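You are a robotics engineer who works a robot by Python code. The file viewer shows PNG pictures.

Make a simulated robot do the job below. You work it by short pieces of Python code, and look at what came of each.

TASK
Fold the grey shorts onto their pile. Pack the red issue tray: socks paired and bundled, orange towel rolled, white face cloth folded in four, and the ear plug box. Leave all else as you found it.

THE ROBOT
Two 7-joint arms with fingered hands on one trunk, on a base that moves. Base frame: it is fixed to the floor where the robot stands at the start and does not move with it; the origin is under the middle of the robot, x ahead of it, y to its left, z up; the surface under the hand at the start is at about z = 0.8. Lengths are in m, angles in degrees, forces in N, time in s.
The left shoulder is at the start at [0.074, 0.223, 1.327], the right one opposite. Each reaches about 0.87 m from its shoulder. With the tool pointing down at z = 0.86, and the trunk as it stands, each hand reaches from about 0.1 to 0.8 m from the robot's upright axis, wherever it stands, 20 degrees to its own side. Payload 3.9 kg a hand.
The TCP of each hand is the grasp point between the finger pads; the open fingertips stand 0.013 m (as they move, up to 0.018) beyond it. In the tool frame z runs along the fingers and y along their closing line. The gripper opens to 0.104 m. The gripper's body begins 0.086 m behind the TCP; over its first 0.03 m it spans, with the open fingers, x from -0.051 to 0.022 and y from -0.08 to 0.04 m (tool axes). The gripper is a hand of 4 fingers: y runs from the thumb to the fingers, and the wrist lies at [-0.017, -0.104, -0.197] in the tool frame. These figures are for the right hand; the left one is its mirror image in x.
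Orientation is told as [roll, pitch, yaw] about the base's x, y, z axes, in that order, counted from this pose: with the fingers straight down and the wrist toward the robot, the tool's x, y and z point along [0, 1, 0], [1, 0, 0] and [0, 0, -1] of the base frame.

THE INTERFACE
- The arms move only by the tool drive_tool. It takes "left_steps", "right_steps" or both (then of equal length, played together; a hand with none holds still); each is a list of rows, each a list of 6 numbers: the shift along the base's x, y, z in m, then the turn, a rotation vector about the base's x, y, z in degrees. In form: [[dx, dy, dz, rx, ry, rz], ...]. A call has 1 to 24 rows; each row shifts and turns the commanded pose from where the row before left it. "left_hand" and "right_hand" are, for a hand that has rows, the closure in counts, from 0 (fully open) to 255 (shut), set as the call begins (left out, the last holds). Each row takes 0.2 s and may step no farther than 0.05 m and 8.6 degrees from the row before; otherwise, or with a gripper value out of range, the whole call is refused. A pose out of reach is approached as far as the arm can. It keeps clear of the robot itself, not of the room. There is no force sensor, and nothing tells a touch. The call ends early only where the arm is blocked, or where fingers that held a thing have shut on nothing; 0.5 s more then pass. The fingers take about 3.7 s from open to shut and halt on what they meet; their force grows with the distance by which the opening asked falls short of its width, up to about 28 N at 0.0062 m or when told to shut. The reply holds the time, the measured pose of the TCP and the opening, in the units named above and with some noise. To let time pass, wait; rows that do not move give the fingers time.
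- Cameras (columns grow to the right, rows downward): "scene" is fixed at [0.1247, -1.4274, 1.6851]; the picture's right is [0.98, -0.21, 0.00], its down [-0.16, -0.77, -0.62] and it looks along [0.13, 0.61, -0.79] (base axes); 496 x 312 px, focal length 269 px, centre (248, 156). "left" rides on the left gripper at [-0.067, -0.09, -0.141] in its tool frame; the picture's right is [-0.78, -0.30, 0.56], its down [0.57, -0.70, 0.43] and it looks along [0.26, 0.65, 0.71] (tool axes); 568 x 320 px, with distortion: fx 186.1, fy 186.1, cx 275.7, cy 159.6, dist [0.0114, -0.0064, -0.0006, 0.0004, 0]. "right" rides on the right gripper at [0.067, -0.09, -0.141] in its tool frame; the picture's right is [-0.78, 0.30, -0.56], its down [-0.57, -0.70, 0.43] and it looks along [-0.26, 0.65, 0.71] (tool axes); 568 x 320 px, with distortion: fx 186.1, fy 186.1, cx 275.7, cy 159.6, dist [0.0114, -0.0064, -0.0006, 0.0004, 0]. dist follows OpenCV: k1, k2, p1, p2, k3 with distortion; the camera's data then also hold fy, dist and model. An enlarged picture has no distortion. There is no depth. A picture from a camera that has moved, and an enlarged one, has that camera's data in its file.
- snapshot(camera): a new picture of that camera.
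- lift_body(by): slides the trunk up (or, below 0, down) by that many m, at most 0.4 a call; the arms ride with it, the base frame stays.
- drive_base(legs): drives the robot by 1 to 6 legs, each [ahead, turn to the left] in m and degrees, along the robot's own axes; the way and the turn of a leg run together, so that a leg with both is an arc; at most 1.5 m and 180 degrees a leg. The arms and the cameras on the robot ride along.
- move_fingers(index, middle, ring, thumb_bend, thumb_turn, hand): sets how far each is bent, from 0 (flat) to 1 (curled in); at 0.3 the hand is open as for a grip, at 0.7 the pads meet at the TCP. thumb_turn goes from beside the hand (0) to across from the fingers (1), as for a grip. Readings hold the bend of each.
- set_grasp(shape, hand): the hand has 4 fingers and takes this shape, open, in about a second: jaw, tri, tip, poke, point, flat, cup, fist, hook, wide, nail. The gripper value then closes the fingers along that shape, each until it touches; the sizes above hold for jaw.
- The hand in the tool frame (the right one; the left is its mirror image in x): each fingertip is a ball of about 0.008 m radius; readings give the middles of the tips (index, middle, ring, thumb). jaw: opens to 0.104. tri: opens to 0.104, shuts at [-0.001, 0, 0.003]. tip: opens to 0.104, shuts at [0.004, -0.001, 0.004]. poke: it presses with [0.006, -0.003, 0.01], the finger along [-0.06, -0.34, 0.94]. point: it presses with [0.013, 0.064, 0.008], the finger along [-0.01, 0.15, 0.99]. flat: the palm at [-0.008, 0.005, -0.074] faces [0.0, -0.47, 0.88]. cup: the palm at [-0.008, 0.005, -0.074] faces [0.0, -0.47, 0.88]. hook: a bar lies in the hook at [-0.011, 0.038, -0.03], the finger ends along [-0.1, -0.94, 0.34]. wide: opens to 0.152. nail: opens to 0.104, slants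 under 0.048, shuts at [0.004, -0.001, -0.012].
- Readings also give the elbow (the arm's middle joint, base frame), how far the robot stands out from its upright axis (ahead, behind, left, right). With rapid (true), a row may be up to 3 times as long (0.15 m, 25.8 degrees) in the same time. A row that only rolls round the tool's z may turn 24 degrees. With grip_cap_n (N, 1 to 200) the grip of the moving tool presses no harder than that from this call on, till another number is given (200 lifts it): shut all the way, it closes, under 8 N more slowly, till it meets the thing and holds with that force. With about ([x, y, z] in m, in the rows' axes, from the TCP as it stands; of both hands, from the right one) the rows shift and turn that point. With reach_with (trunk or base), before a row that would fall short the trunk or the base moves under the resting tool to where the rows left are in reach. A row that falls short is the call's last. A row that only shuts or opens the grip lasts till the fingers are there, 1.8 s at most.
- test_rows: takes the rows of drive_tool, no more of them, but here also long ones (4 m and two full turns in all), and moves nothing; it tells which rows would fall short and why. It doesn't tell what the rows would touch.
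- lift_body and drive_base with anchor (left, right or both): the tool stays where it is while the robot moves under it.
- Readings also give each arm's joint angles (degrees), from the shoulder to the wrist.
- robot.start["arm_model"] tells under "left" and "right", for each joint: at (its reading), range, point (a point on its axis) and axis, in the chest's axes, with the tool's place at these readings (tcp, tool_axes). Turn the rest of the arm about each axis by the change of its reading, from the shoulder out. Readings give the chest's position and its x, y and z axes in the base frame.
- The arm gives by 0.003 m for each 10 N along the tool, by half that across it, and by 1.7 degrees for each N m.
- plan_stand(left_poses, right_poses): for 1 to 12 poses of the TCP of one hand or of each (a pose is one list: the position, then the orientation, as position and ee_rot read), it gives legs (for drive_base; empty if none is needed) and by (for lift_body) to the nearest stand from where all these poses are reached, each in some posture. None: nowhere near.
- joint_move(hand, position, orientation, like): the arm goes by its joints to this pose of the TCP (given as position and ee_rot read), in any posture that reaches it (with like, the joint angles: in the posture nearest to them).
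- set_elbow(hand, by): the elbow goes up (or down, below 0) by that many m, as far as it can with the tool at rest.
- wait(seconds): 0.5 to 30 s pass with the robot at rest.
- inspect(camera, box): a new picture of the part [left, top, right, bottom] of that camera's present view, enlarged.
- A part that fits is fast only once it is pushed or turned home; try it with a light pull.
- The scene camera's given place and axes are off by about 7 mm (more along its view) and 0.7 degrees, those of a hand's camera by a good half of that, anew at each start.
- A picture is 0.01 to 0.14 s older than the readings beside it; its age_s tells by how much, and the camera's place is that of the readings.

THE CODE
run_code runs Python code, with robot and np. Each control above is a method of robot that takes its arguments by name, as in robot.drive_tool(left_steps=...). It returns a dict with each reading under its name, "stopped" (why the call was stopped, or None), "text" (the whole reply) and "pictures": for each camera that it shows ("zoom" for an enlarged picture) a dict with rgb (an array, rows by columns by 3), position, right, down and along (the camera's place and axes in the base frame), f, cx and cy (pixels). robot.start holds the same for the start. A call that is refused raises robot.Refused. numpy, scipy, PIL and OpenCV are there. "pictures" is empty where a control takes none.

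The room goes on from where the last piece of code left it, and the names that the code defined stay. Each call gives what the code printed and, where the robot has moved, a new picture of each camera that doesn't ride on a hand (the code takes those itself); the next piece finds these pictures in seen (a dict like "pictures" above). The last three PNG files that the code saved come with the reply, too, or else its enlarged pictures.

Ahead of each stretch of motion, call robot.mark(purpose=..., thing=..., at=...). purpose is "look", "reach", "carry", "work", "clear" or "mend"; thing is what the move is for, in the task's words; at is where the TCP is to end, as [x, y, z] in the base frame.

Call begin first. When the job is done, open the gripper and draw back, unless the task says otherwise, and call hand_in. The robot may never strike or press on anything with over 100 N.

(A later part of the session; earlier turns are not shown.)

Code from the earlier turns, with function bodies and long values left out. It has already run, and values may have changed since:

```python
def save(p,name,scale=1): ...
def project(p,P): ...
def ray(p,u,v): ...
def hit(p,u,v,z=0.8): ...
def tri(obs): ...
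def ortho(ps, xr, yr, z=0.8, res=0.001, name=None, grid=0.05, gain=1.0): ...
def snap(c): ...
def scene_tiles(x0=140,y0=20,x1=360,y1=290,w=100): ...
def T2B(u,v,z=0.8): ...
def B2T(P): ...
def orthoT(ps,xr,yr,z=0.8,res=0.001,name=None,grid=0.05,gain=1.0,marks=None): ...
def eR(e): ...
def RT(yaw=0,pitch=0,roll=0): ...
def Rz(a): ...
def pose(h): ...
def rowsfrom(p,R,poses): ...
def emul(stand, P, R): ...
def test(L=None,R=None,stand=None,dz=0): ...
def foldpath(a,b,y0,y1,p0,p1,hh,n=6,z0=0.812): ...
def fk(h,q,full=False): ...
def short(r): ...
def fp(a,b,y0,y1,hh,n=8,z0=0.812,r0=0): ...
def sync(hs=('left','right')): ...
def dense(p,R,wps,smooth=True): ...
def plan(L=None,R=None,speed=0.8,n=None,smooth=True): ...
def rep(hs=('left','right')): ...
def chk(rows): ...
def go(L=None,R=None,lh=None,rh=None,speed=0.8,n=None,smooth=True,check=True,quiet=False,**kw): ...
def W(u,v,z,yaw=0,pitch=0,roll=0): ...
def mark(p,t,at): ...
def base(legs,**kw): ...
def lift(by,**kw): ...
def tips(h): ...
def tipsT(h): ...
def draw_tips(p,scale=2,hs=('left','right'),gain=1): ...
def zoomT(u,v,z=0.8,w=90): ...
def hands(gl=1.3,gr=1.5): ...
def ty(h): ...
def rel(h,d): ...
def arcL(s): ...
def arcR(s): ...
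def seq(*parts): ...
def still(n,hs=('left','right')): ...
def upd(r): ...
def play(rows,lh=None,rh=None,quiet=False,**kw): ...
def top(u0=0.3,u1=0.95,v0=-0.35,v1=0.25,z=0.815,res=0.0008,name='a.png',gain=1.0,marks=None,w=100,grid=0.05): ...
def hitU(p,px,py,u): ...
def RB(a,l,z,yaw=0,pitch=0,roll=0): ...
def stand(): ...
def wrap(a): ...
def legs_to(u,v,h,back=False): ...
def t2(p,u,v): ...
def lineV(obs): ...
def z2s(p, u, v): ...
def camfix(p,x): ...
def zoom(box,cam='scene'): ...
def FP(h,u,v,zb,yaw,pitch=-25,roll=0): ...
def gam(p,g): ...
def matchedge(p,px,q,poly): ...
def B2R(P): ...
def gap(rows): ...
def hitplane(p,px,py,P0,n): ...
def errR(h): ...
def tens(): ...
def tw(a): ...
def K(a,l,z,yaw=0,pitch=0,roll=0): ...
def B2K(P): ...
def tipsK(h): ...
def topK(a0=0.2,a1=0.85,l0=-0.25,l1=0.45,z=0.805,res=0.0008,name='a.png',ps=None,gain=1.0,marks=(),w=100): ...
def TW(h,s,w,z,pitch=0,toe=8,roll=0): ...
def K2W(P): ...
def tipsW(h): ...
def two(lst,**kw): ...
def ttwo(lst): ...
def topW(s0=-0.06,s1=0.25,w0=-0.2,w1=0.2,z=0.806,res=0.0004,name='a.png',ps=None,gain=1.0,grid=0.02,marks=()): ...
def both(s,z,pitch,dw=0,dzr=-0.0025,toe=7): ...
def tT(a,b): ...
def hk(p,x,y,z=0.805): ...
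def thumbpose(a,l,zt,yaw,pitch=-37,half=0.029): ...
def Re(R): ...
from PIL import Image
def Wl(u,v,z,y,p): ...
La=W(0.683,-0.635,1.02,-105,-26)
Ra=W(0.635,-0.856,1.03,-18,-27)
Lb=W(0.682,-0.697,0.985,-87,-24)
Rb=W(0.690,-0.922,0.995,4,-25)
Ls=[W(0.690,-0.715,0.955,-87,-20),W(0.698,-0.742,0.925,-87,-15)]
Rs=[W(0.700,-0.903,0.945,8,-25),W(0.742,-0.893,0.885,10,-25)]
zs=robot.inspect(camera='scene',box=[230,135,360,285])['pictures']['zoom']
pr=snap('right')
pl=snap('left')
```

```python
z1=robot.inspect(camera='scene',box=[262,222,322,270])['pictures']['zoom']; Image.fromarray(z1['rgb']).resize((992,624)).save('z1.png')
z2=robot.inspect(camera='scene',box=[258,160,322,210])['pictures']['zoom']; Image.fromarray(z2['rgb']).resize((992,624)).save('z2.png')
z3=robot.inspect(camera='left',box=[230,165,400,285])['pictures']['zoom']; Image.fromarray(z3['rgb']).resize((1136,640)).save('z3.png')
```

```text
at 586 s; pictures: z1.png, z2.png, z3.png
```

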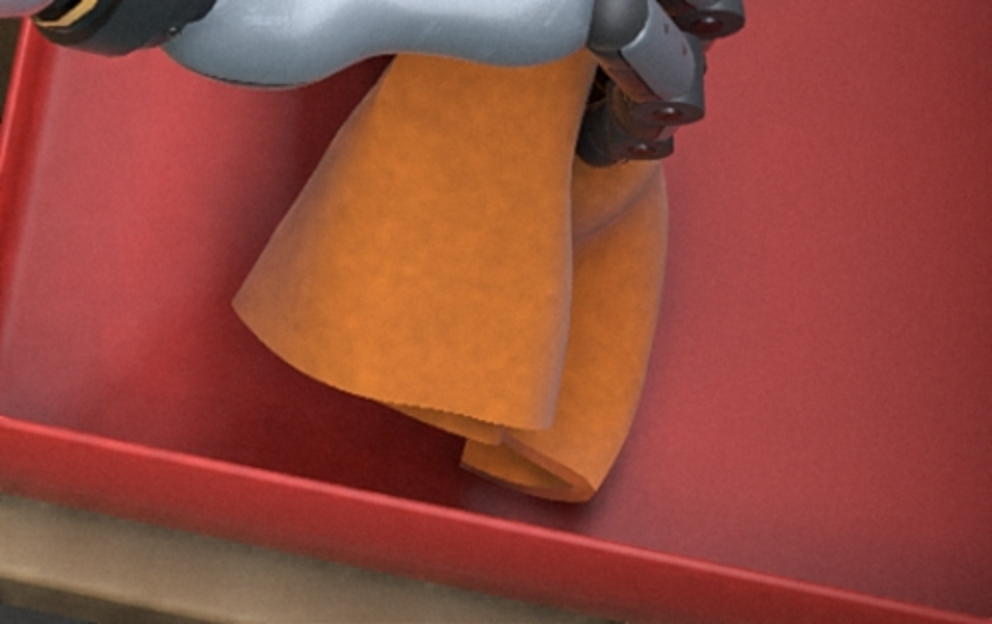

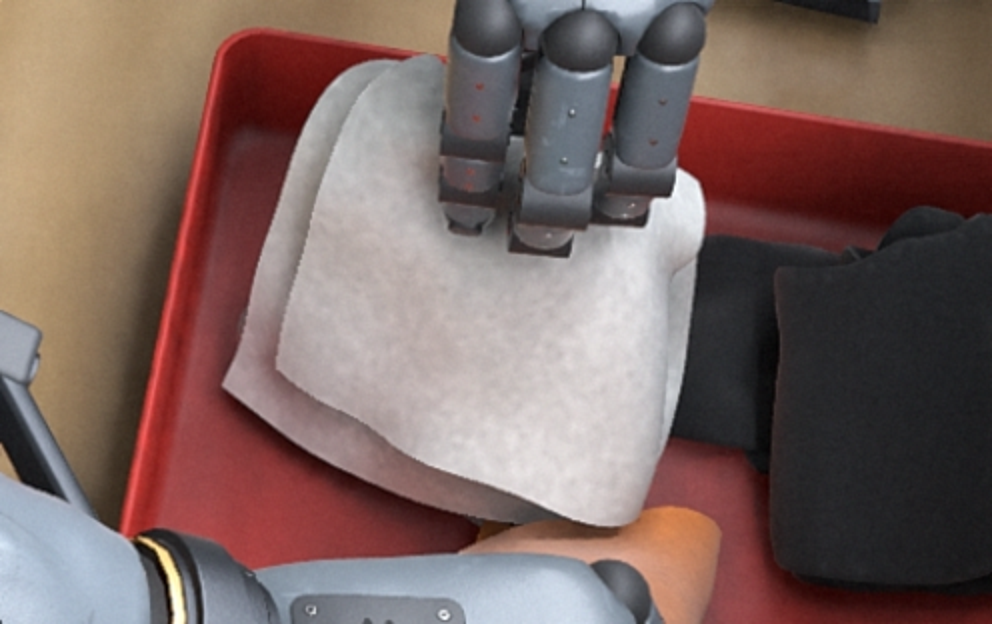

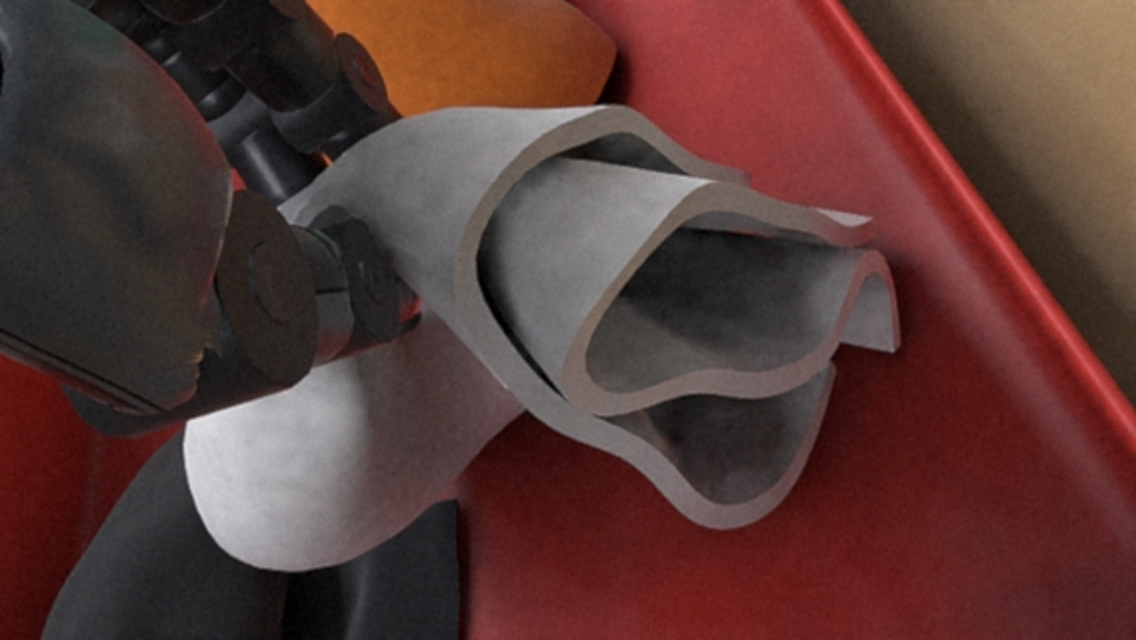

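```python
Ls=[W(0.700,-0.748,0.945,-87,-15)]
Rs=[W(0.766,-0.886,0.833,10,-30)]
mark('carry','orange towel roll',Rs[0])
go(L=Ls,R=Rs,n=6)
zs=robot.inspect(camera='scene',box=[240,150,360,285])['pictures']['zoom']; Image.fromarray(zs['rgb']).resize((992,624)).save('z1.png')
pr=snap('right'); save(pr,'r.png',2)
z3=robot.inspect(camera='left',box=[210,105,400,285])['pictures']['zoom']; Image.fromarray(z3['rgb']).resize((1136,640)).save('z3.png')
```

```text
WOULD FALL SHORT right: row 5, 6 (row 5: the arm is stretched; short by 0.006 m and 1.0 degrees; the last pose is in reach with the trunk moved by -0.15 m; with reach_with the robot looks for a place from which the rows are in reach)
Traceback (most recent call last):
  File "code197", line 4, in <module>
    go(L=Ls,R=Rs,n=6)
    ~~^^^^^^^^^^^^^^^
  File "code10", line 69, in go
    if c: print('WOULD FALL SHORT',c); raise RuntimeError('short')
                                       ^^^^^^^^^^^^^^^^^^^^^^^^^^^
RuntimeError: short
at 586 s; pictures: scene
```

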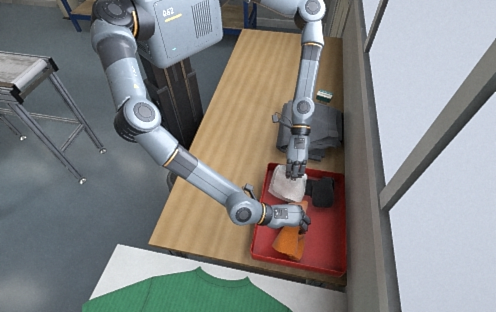

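```python
r=upd(robot.lift_body(by=-0.07,anchor='both')); sync(); rep()
go(L=Ls,R=Rs,n=6)
zs=robot.inspect(camera='scene',box=[240,150,360,285])['pictures']['zoom']; Image.fromarray(zs['rgb']).resize((992,624)).save('z1.png')
pr=snap('right'); save(pr,'r.png',2)
z3=robot.inspect(camera='left',box=[210,105,400,285])['pictures']['zoom']; Image.fromarray(z3['rgb']).resize((1136,640)).save('z3.png')
```

```text
l T [ 0.6985 -0.7415  0.9259] rpyT [  0.  -14.8 -87.2] err [0. 0. 0.] w 0.0021 bend [0.7, 0.7, 0.72, 0.64, 1.0] q [79, 50, -108, 93, -4, -5, 97]
r T [ 0.7415 -0.892   0.8857] rpyT [  0.1 -24.9  10. ] err [0. 0. 0.] w 0.0103 bend [0.68, 0.69, 0.71, 0.6, 1.0] q [64, 47, -95, 69, 43, 11, 41]
  t 588.2 chest z 1.2551 base [0.0406, -0.4358, -58.4] stopped None
l T [ 0.6994 -0.7482  0.9443] rpyT [  0.1 -14.9 -86.8] err [-0.6 -0.2 -0.7] w 0.0021 bend [0.7, 0.7, 0.72, 0.64, 1.0] q [83, 50, -110, 94, -2, -6, 98]
r T [ 0.7651 -0.8862  0.833 ] rpyT [ -0.2 -29.9  10.2] err [-0.9 -0.2  0. ] w 0.0103 bend [0.68, 0.69, 0.71, 0.6, 1.0] q [58, 33, -94, 49, 45, 21, 37]
  t 590.0 chest z 1.2552 base [0.0406, -0.4358, -58.4] stopped None
at 590 s; pictures: scene, z1.png, r.png, z3.png
```

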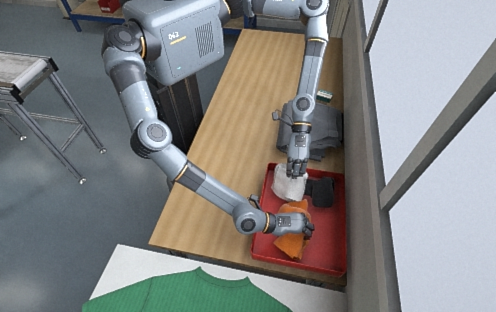

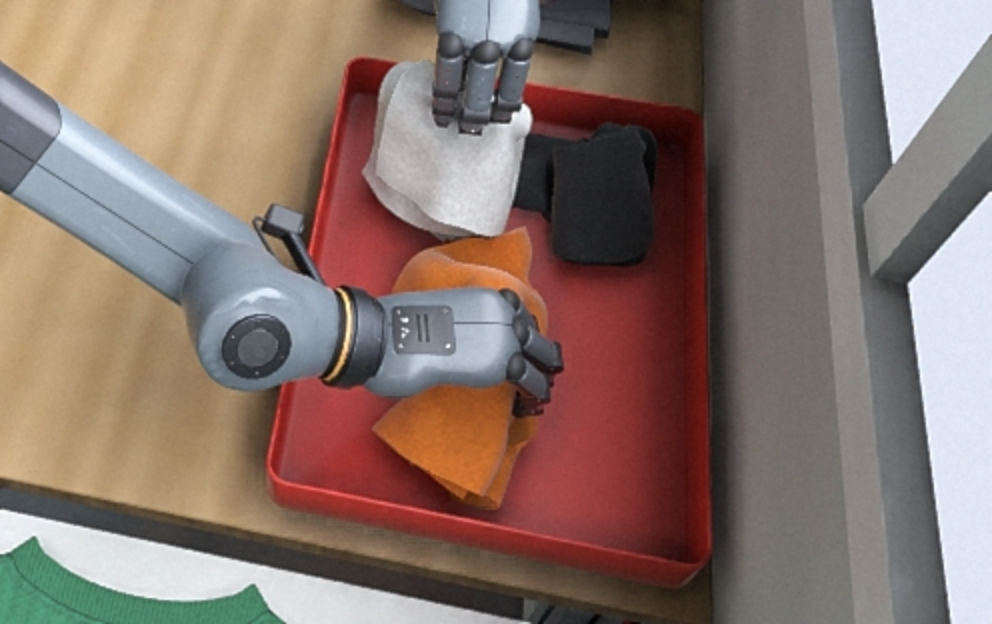

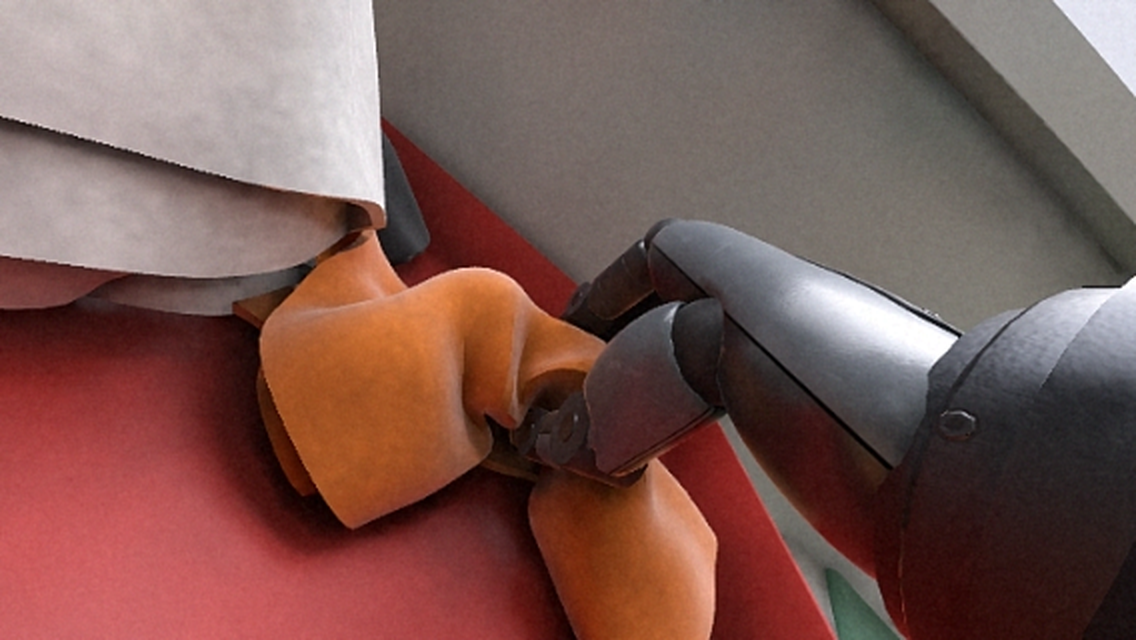

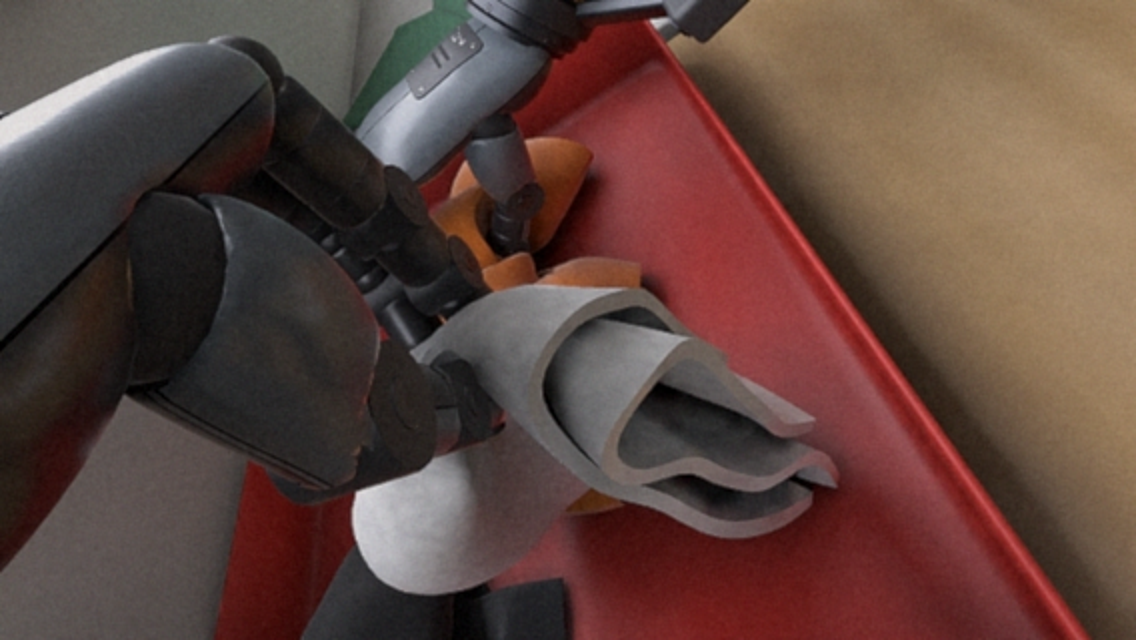

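```python
Ls=[W(0.712,-0.705,0.945,-87,-18),W(0.718,-0.675,0.935,-87,-20)]
Rs=[W(0.755,-0.890,0.85,8,-28),W(0.735,-0.890,0.845,5,-25)]
mark('mend','orange towel roll',Rs[-1])
go(L=Ls,R=Rs,n=8)
zs=robot.inspect(camera='scene',box=[240,150,360,285])['pictures']['zoom']; Image.fromarray(zs['rgb']).resize((992,624)).save('z1.png')
pr=snap('right'); save(pr,'r.png',2)
z3=robot.inspect(camera='left',box=[210,105,400,285])['pictures']['zoom']; Image.fromarray(z3['rgb']).resize((1136,640)).save('z3.png')
```

```text
l T [ 0.7178 -0.6752  0.9347] rpyT [ -0.1 -20.  -86.8] err [-0.2 -0.2 -0.3] w 0.0021 bend [0.7, 0.7, 0.72, 0.64, 1.0] q [62, 64, -93, 101, -12, -2, 90]
r T [ 0.7343 -0.8899  0.8447] rpyT [ -0.4 -25.3   5.2] err [-0.7  0.1 -0.3] w 0.0101 bend [0.68, 0.69, 0.71, 0.6, 1.0] q [51, 43, -79, 68, 41, 3, 31]
  t 592.2 chest z 1.2551 base [0.0406, -0.4358, -58.4] stopped None
at 592 s; pictures: scene, z1.png, r.png, z3.png
```

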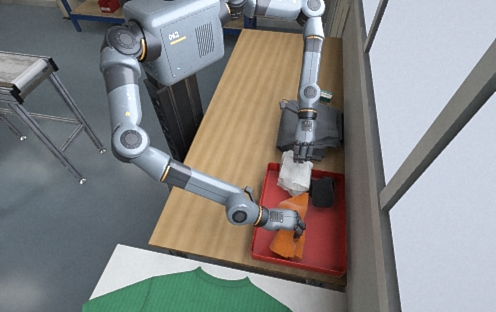

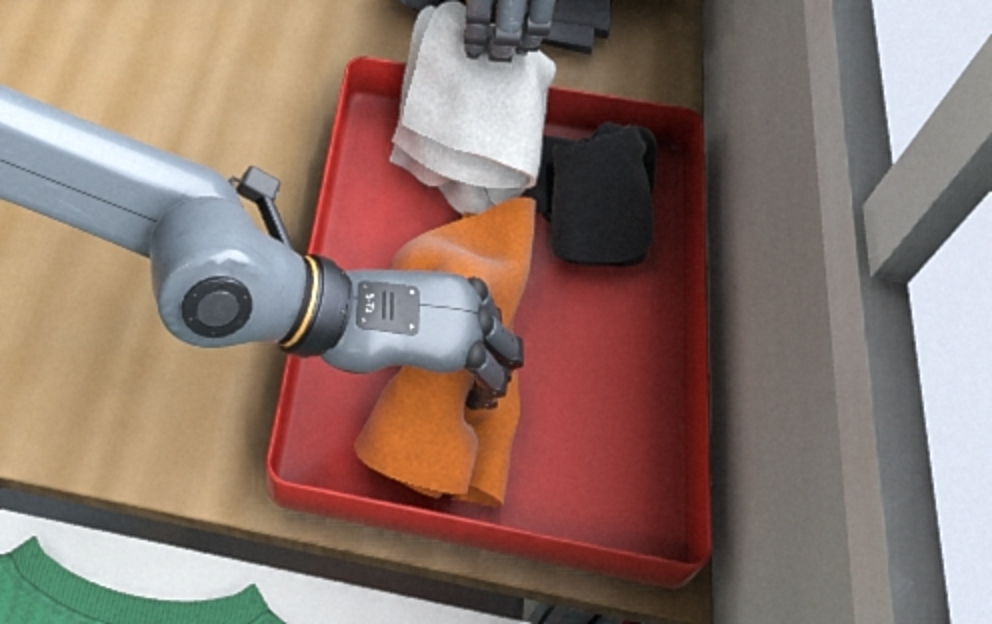

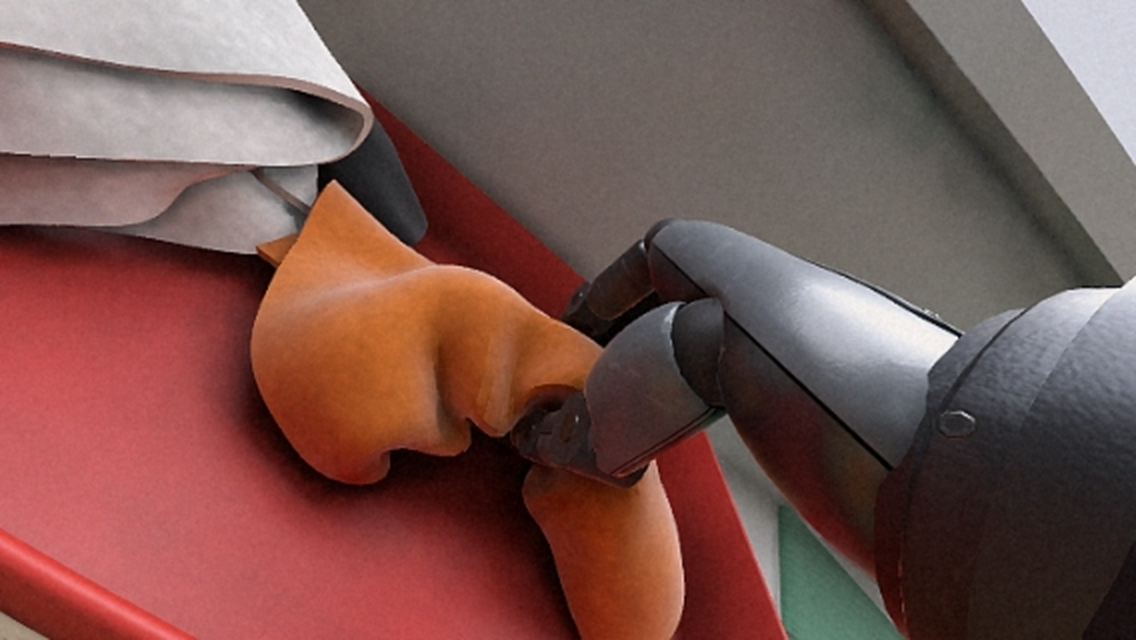

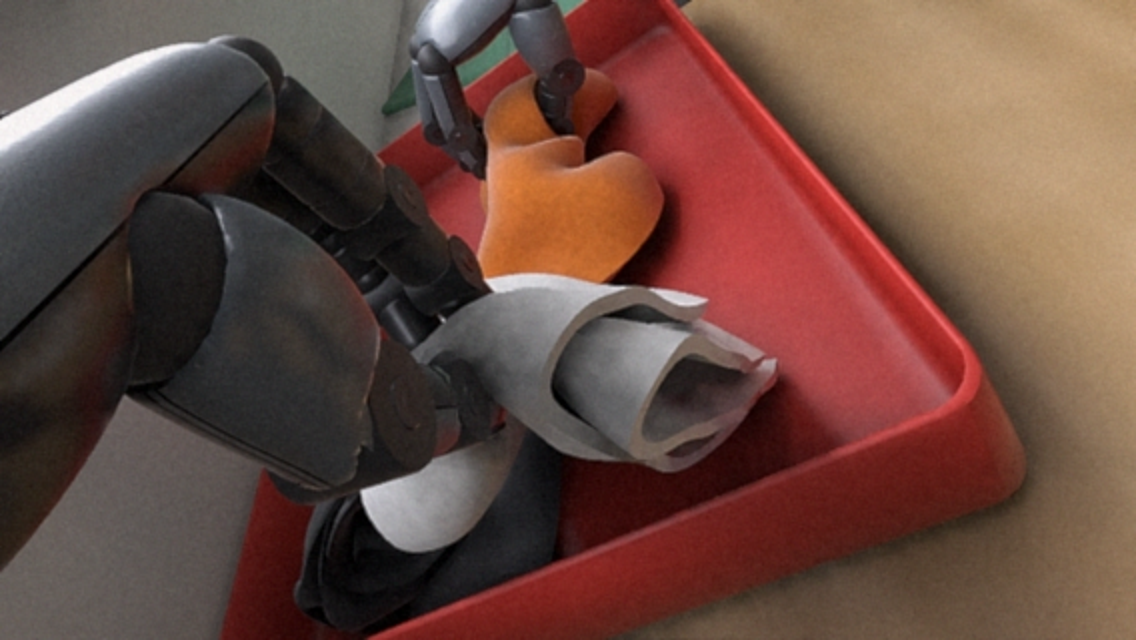

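```python
Ls=[W(0.716,-0.678,0.945,-87,-20)]
Rs=[W(0.738,-0.903,0.885,0,-5,28)]
print(short(test(Ls,Rs+[W(0.74,-0.885,0.84,0,-10,25),W(0.745,-0.885,0.832,0,-25,0)])))
mark('mend','orange towel roll',Rs[-1])
go(L=Ls,R=Rs,n=8)
zs=robot.inspect(camera='scene',box=[240,150,360,285])['pictures']['zoom']; Image.fromarray(zs['rgb']).resize((992,624)).save('z1.png')
pr=snap('right'); save(pr,'r.png',2)
z3=robot.inspect(camera='left',box=[210,85,400,265])['pictures']['zoom']; Image.fromarray(z3['rgb']).resize((1136,640)).save('z3.png')
```

```text
Traceback (most recent call last):
  File "code200", line 3, in <module>
    print(short(test(Ls,Rs+[W(0.74,-0.885,0.84,0,-10,25),W(0.745,-0.885,0.832,0,-25,0)])))
                ~~~~^^^^^^^^^^^^^^^^^^^^^^^^^^^^^^^^^^^^^^^^^^^^^^^^^^^^^^^^^^^^^^^^^^^^
  File "code5", line 32, in test
    return robot.test_rows(**kw)
           ~~~~~~~~~~~~~~~^^^^^^
Refused: give rows for one hand, or as many for the one as for the other
at 592 s; pictures: none, as the robot has not moved
```

```python
print(short(test(None,Rs+[W(0.74,-0.885,0.84,0,-10,25),W(0.745,-0.885,0.832,0,-25,0)])))
mark('mend','orange towel roll',Rs[-1])
go(L=Ls,R=Rs,n=8)
zs=robot.inspect(camera='scene',box=[240,150,360,285])['pictures']['zoom']; Image.fromarray(zs['rgb']).resize((992,624)).save('z1.png')
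pr=snap('right'); save(pr,'r.png',2)
z3=robot.inspect(camera='left',box=[210,85,400,265])['pictures']['zoom']; Image.fromarray(z3['rgb']).resize((1136,640)).save('z3.png')
```

```text
r:1 joint 3 at its end (1 is at the shoulder) 0.003 2.0
l T [ 0.7159 -0.6783  0.9438] rpyT [ -0.2 -19.9 -86.8] err [-0.1 -0.3 -1.2] w 0.0021 bend [0.7, 0.7, 0.72, 0.64, 1.0] q [65, 65, -95, 102, -12, -3, 91]
r T [ 0.7372 -0.8992  0.8862] rpyT [27.1 -5.2 -0.2] err [-0.8  3.8  1.2] w 0.0069 bend [0.69, 0.7, 0.71, 0.62, 1.0] q [72, 23, -148, 20, 46, 54, 110]
  t 595.7 chest z 1.2552 base [0.0406, -0.4358, -58.3] stopped None
at 597 s; pictures: scene, z1.png, r.png, z3.png
```

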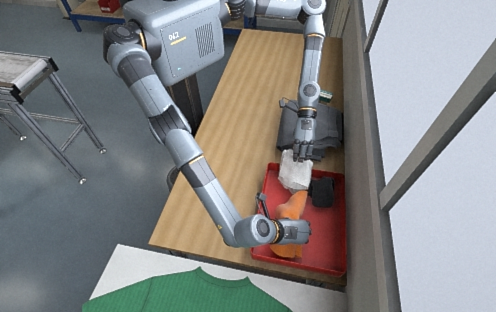

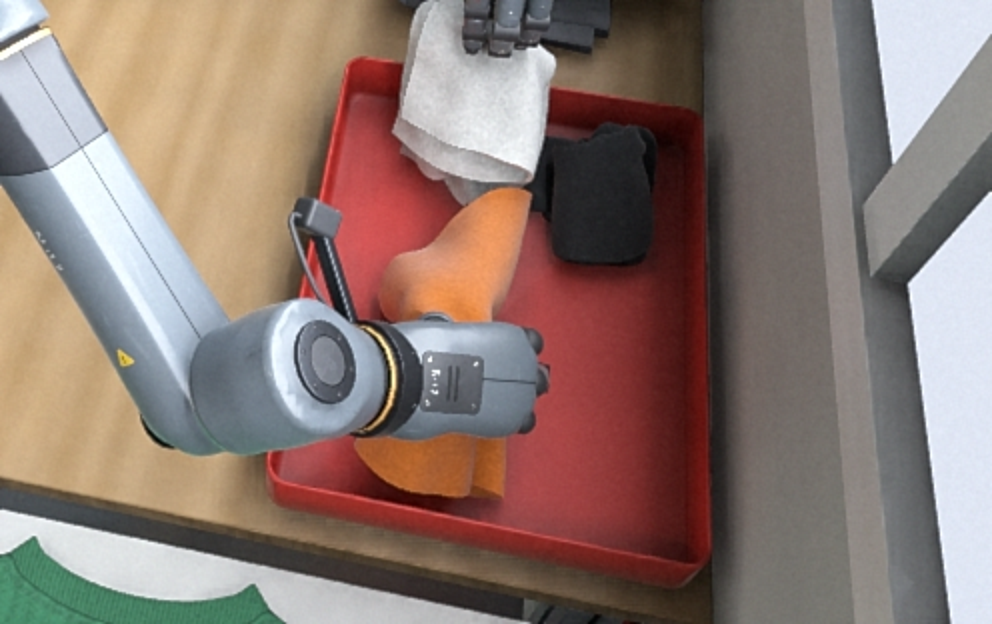

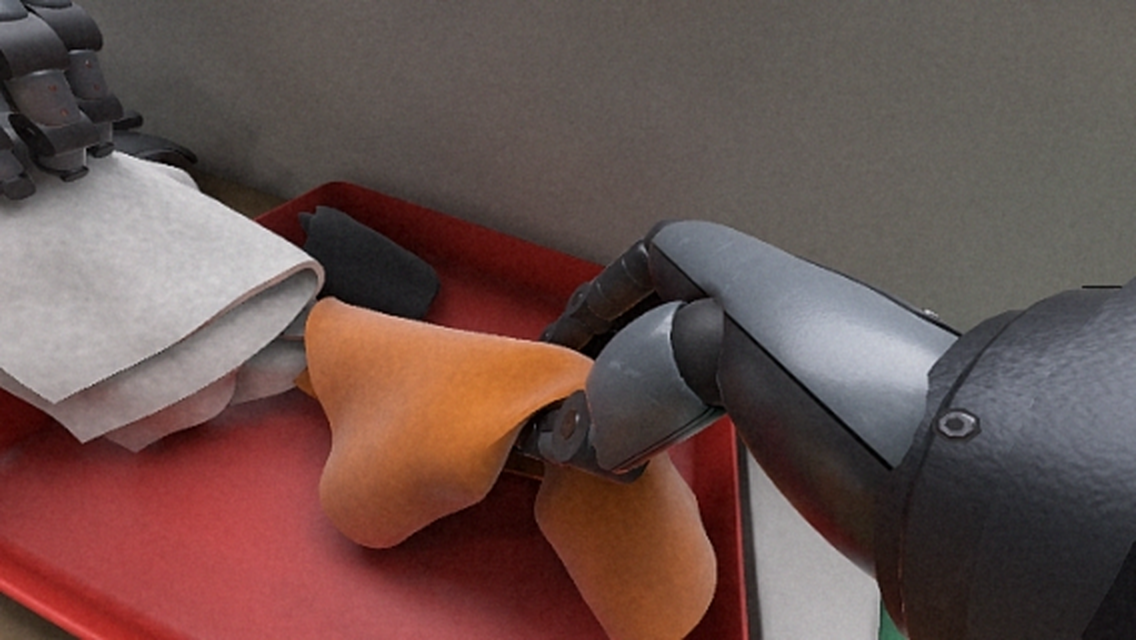

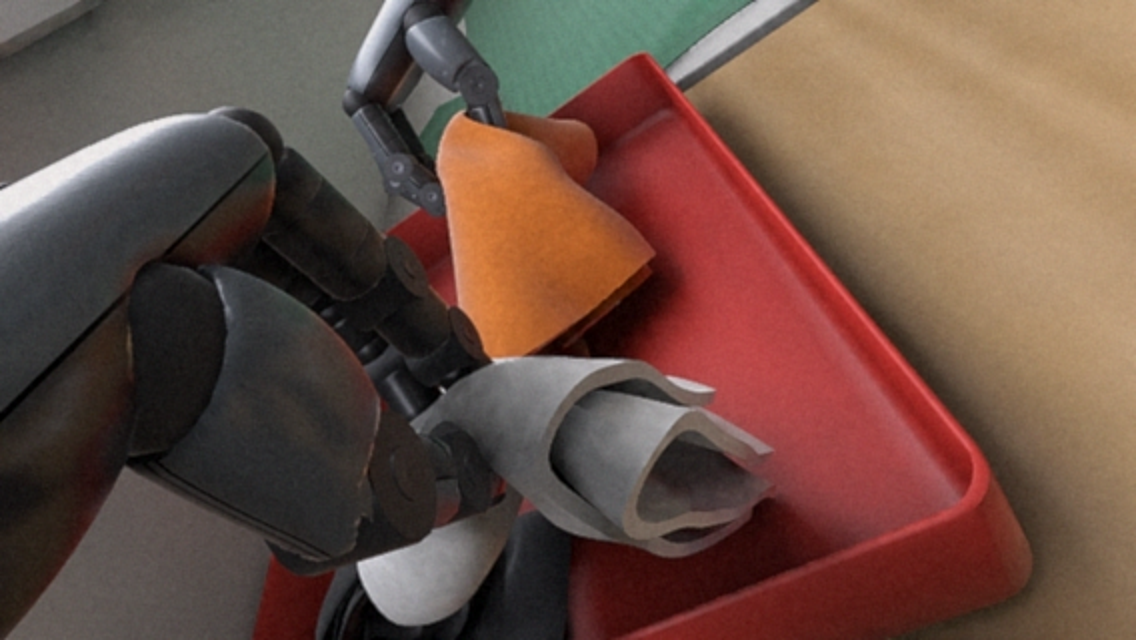

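```python
Rs=[W(0.745,-0.889,0.850,-5,-12,16),W(0.752,-0.886,0.834,0,-26,2)]
mark('carry','orange towel roll',Rs[-1])
go(R=Rs,n=8)
print(tipsT('right'))
# open, keeping the thumb just off the floor and not pushing far to the near side
go(R=[W(0.755,-0.886,0.848,0,-24,0)],rh=110,n=4,smooth=False)
print(tipsT('right'))
zs=robot.inspect(camera='scene',box=[240,150,360,285])['pictures']['zoom']; Image.fromarray(zs['rgb']).resize((992,624)).save('z1.png')
pr=snap('right'); save(pr,'r.png',2)
z3=robot.inspect(camera='left',box=[210,85,400,265])['pictures']['zoom']; Image.fromarray(z3['rgb']).resize((1136,640)).save('z3.png')
```

```text
r T [ 0.7505 -0.8828  0.8364] rpyT [  1.3 -26.1  -0.3] err [-1.5  3.2  2.4] w 0.0071 bend [0.68, 0.69, 0.71, 0.62, 1.0] q [45, 36, -70, 60, 15, 2, 52]
  t 598.8 chest z 1.2551 base [0.0406, -0.4358, -58.4] stopped None
[[ 0.76022988 -0.87501369  0.83755385]
 [ 0.75986056 -0.89368451  0.83583512]
 [ 0.75279658 -0.91291545  0.83550128]
 [ 0.73341901 -0.8828759   0.82446023]]
r T [ 0.7539 -0.8821  0.8494] rpyT [ -0.9 -24.4   0. ] err [-1.1  3.9  1.4] w 0.0569 bend [0.47, 0.47, 0.47, 0.49, 1.0] q [47, 38, -72, 64, 15, -2, 53]
  t 600.1 chest z 1.2551 base [0.0406, -0.4358, -58.3] stopped None
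[[ 0.78936332 -0.87210173  0.86080705]
 [ 0.7894157  -0.89339597  0.86141778]
 [ 0.78663133 -0.91472735  0.86513519]
 [ 0.719771   -0.88238162  0.83073375]]
at 600 s; pictures: scene, z1.png, r.png, z3.png
```

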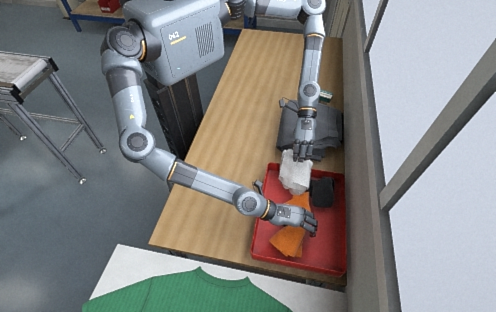

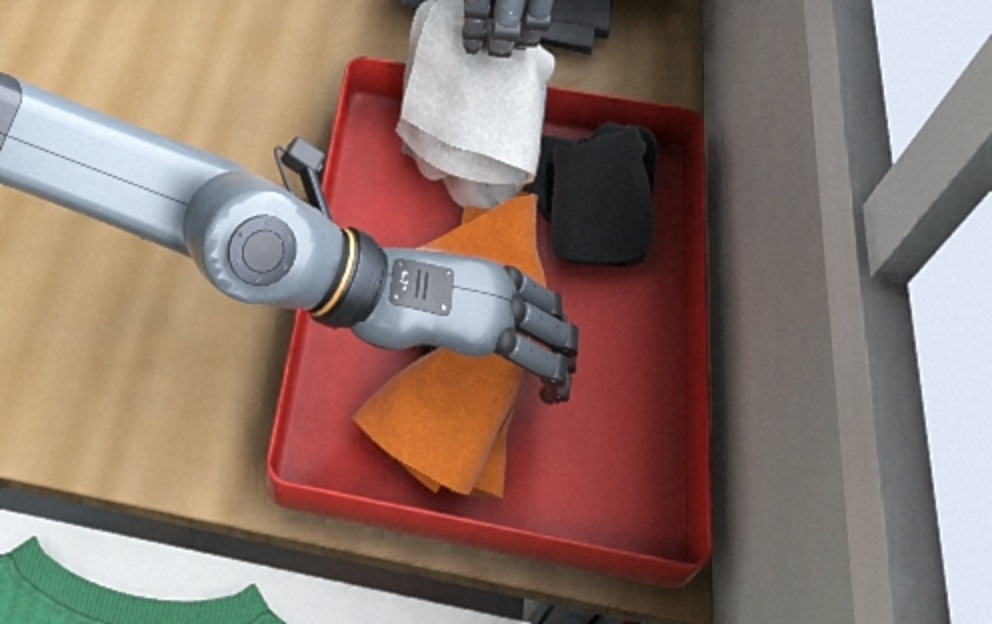

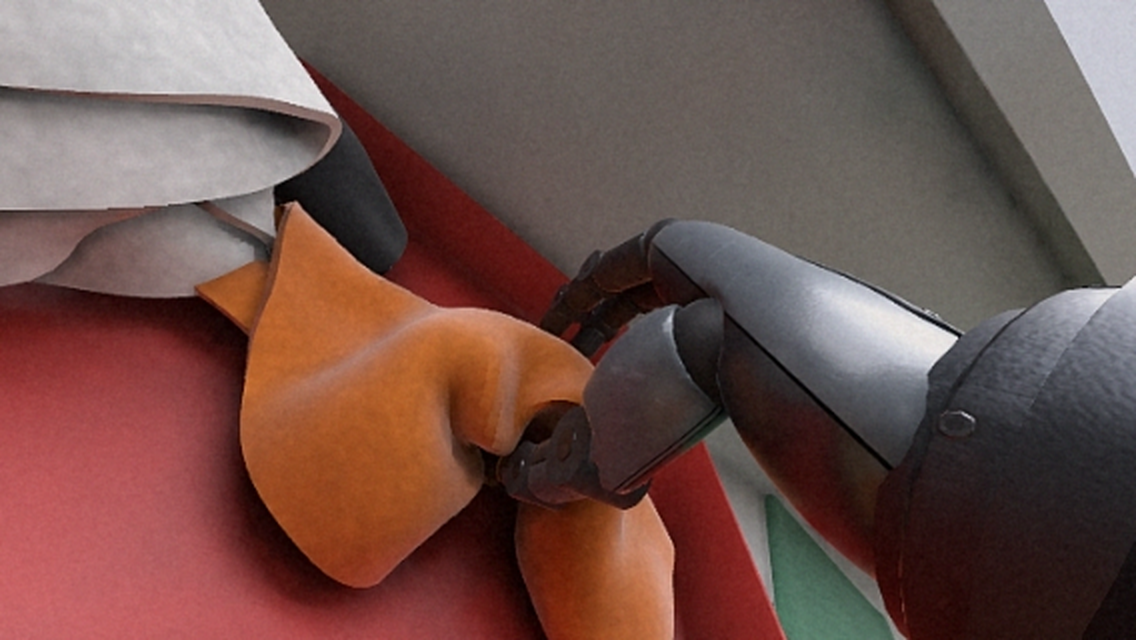

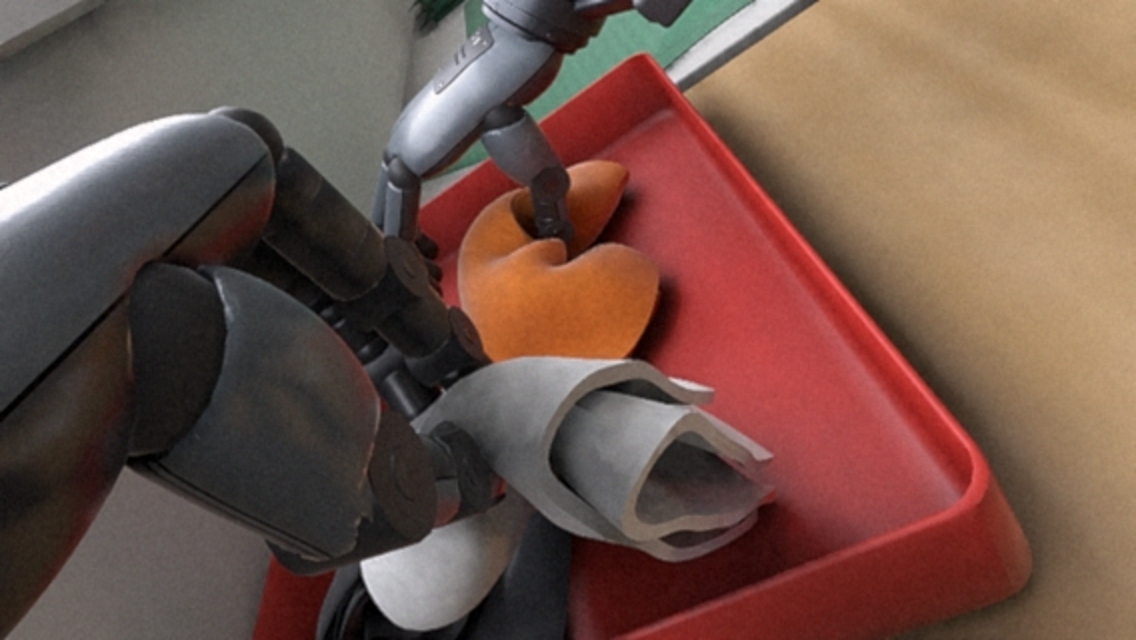

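```python
Rs=[W(0.745,-0.886,0.872,0,-22,0),W(0.728,-0.880,0.925,-5,-8,0)]
mark('clear','orange towel roll',Rs[-1])
go(R=Rs,rh=0,n=6)
print(tipsT('right'))
zs=robot.inspect(camera='scene',box=[240,150,360,285])['pictures']['zoom']; Image.fromarray(zs['rgb']).resize((992,624)).save('z1.png')
pr=snap('right'); save(pr,'r.png',2)
z3=robot.inspect(camera='left',box=[210,85,400,265])['pictures']['zoom']; Image.fromarray(z3['rgb']).resize((1136,640)).save('z3.png')
```

```text
r T [ 0.7275 -0.876   0.9261] rpyT [-0.8 -8.3 -5.1] err [-0.5  4.   1.1] w 0.0958 bend [0.3, 0.3, 0.3, 0.36, 0.98] q [77, 52, -101, 86, 46, -20, 57]
  t 601.7 chest z 1.2552 base [0.0406, -0.4358, -58.4] stopped None
[[ 0.78694123 -0.86968082  0.9308515 ]
 [ 0.7849234  -0.8917868   0.93115821]
 [ 0.78325333 -0.91618086  0.93531638]
 [ 0.66812913 -0.87067583  0.91709849]]
at 603 s; pictures: scene, z1.png, r.png, z3.png
```

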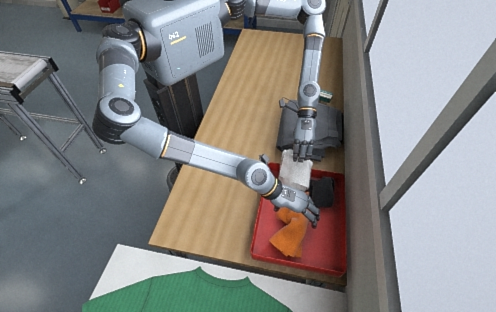

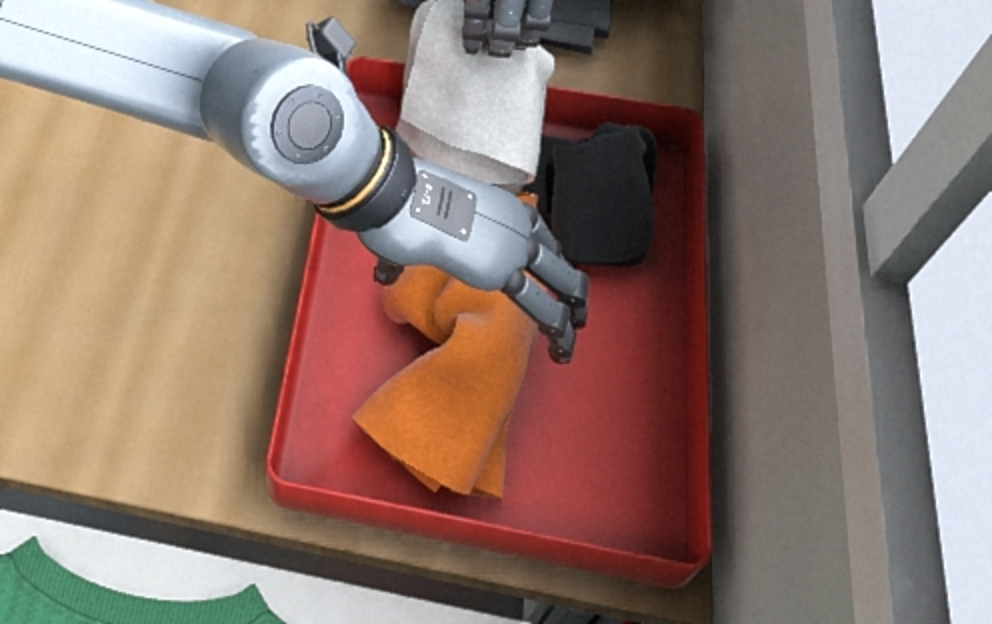

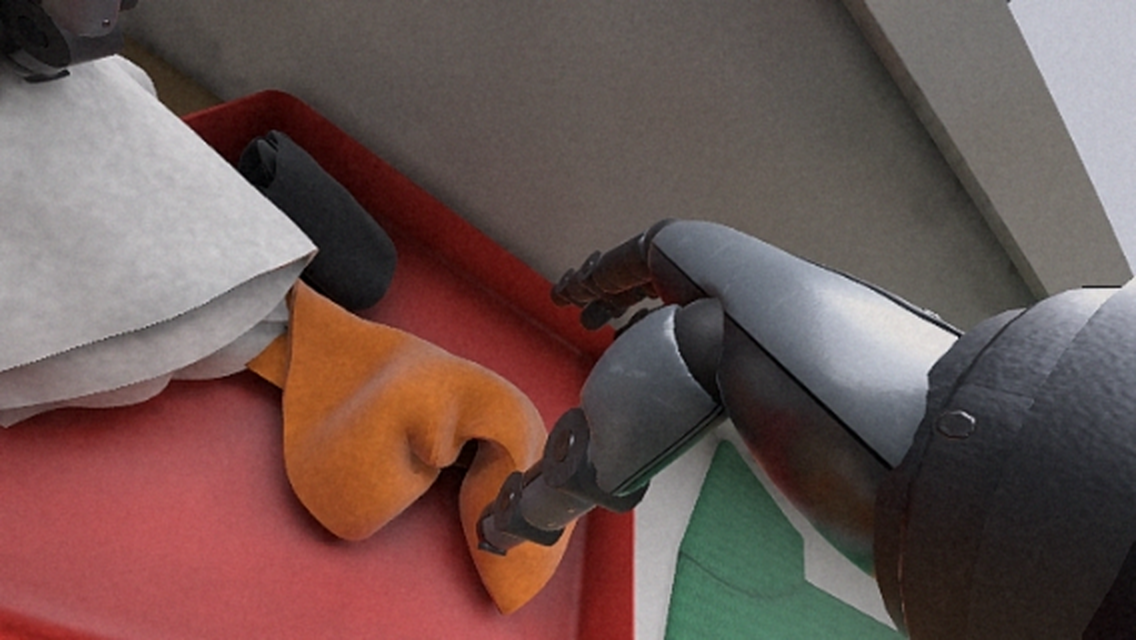

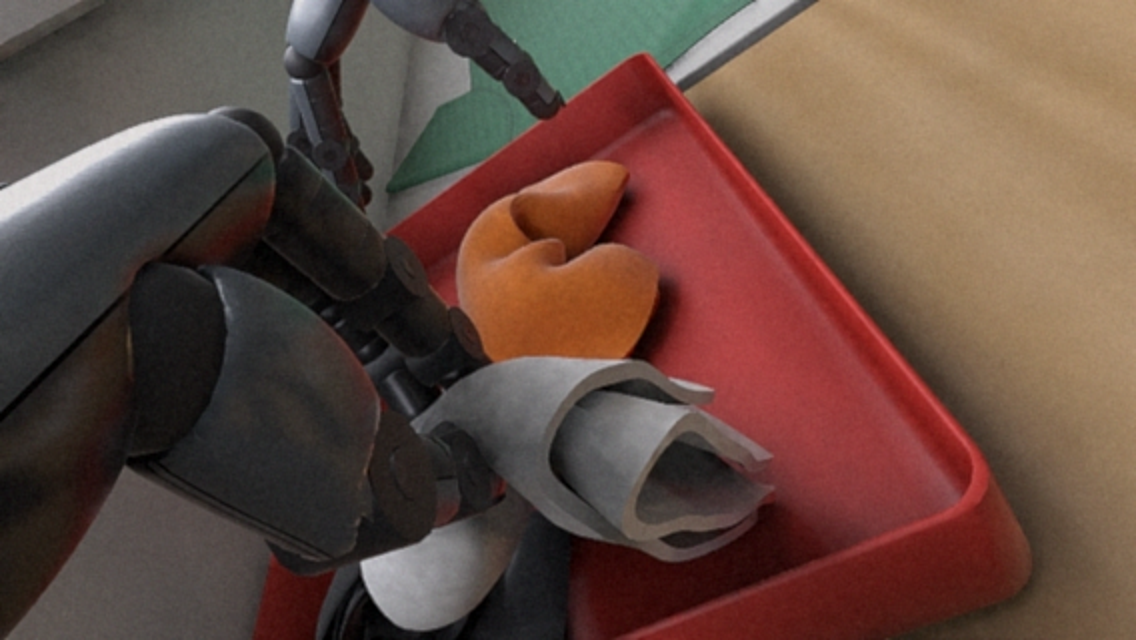

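```python
Ls=[W(0.708,-0.730,0.957,-87,-15),W(0.699,-0.772,0.945,-87,-10)]
Rs=[W(0.728,-0.915,0.93,-8,-16),W(0.728,-0.945,0.925,-10,-24)]
mark('carry','white face cloth',W(0.70,-0.69,0.85,-87,0))
go(L=Ls,R=Rs,n=8)
zs=robot.inspect(camera='scene',box=[240,150,360,285])['pictures']['zoom']; Image.fromarray(zs['rgb']).resize((992,624)).save('z1.png')
pr=snap('right'); save(pr,'r.png',2)
z3=robot.inspect(camera='left',box=[210,125,410,305])['pictures']['zoom']; Image.fromarray(z3['rgb']).resize((1136,640)).save('z3.png')
```

```text
l T [ 0.6987 -0.772   0.9441] rpyT [  0.3 -10.3 -87. ] err [-0.3  0.  -0.9] w 0.0021 bend [0.7, 0.7, 0.72, 0.64, 1.0] q [92, 43, -119, 89, 8, -3, 99]
r T [ 0.7265 -0.9424  0.926 ] rpyT [ -0.7 -24.3 -10.1] err [-1.5  2.6  1. ] w 0.0958 bend [0.3, 0.3, 0.3, 0.36, 0.98] q [51, 52, -72, 77, 12, -12, 67]
  t 605.9 chest z 1.2552 base [0.0406, -0.4358, -58.4] stopped None
at 607 s; pictures: scene, z1.png, r.png, z3.png
```

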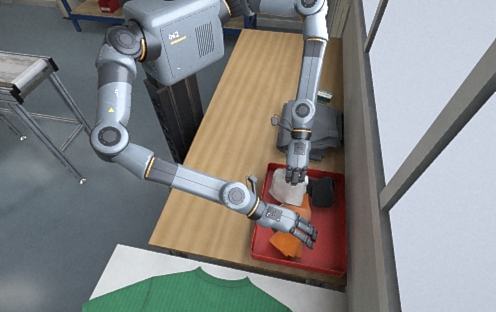

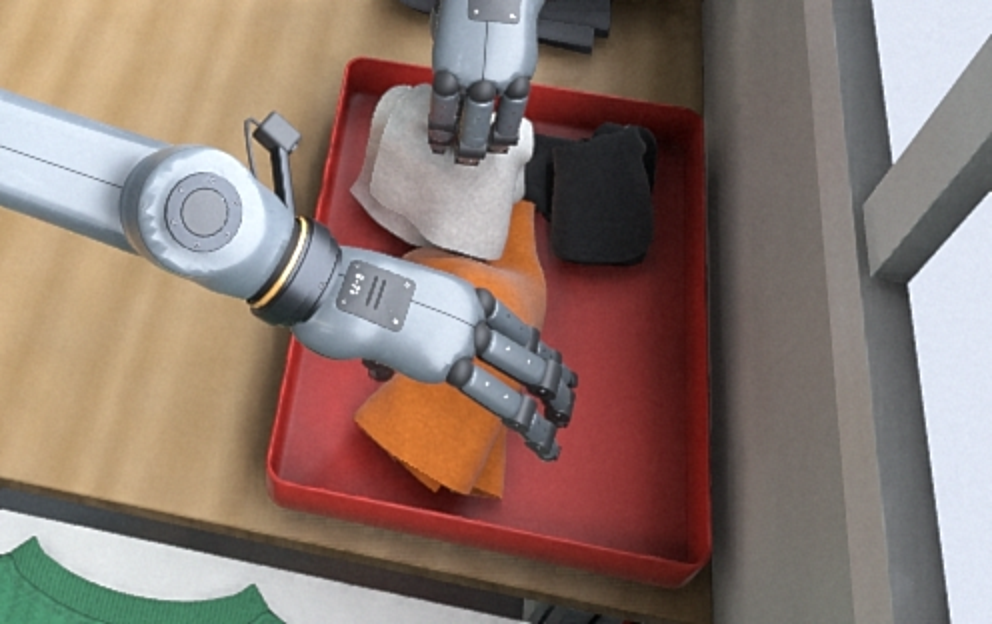

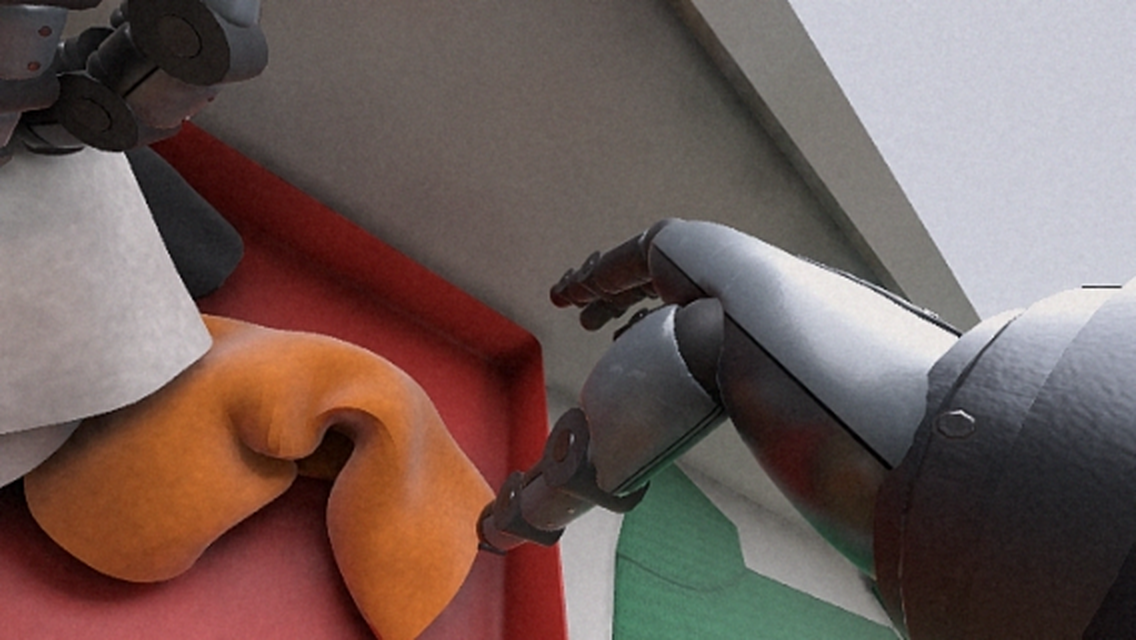

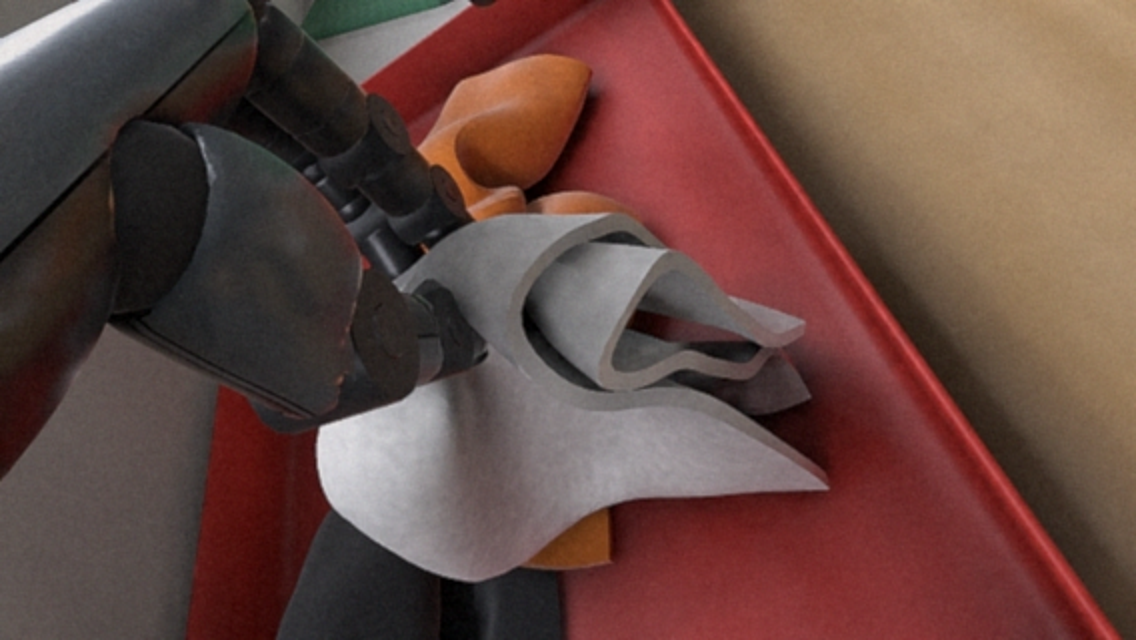

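```python
z2=robot.inspect(camera='scene',box=[258,160,322,210])['pictures']['zoom']; Image.fromarray(z2['rgb']).resize((992,624)).save('z2.png')
for nm,xy in [('bottom',(828,488)),('third',(808,398)),('second',(803,325)),('tailcorner',(610,562))]:
    print(nm,[np.round(B2T(hit(z3,xy[0]/2,xy[1]/2,z)),3).tolist() for z in (0.806,0.82,0.835)])
print(B2T(z3['position']))
```

```text
bottom [[0.658, -0.727, 0.806], [0.656, -0.724, 0.82], [0.654, -0.72, 0.835]]
third [[0.649, -0.753, 0.806], [0.648, -0.749, 0.82], [0.647, -0.743, 0.835]]
second [[0.638, -0.776, 0.806], [0.637, -0.77, 0.82], [0.636, -0.764, 0.835]]
tailcorner [[0.738, -0.73, 0.806], [0.732, -0.726, 0.82], [0.726, -0.723, 0.835]]
[ 0.62531183 -0.66216246  1.0669    ]
at 609 s; pictures: z2.png
```

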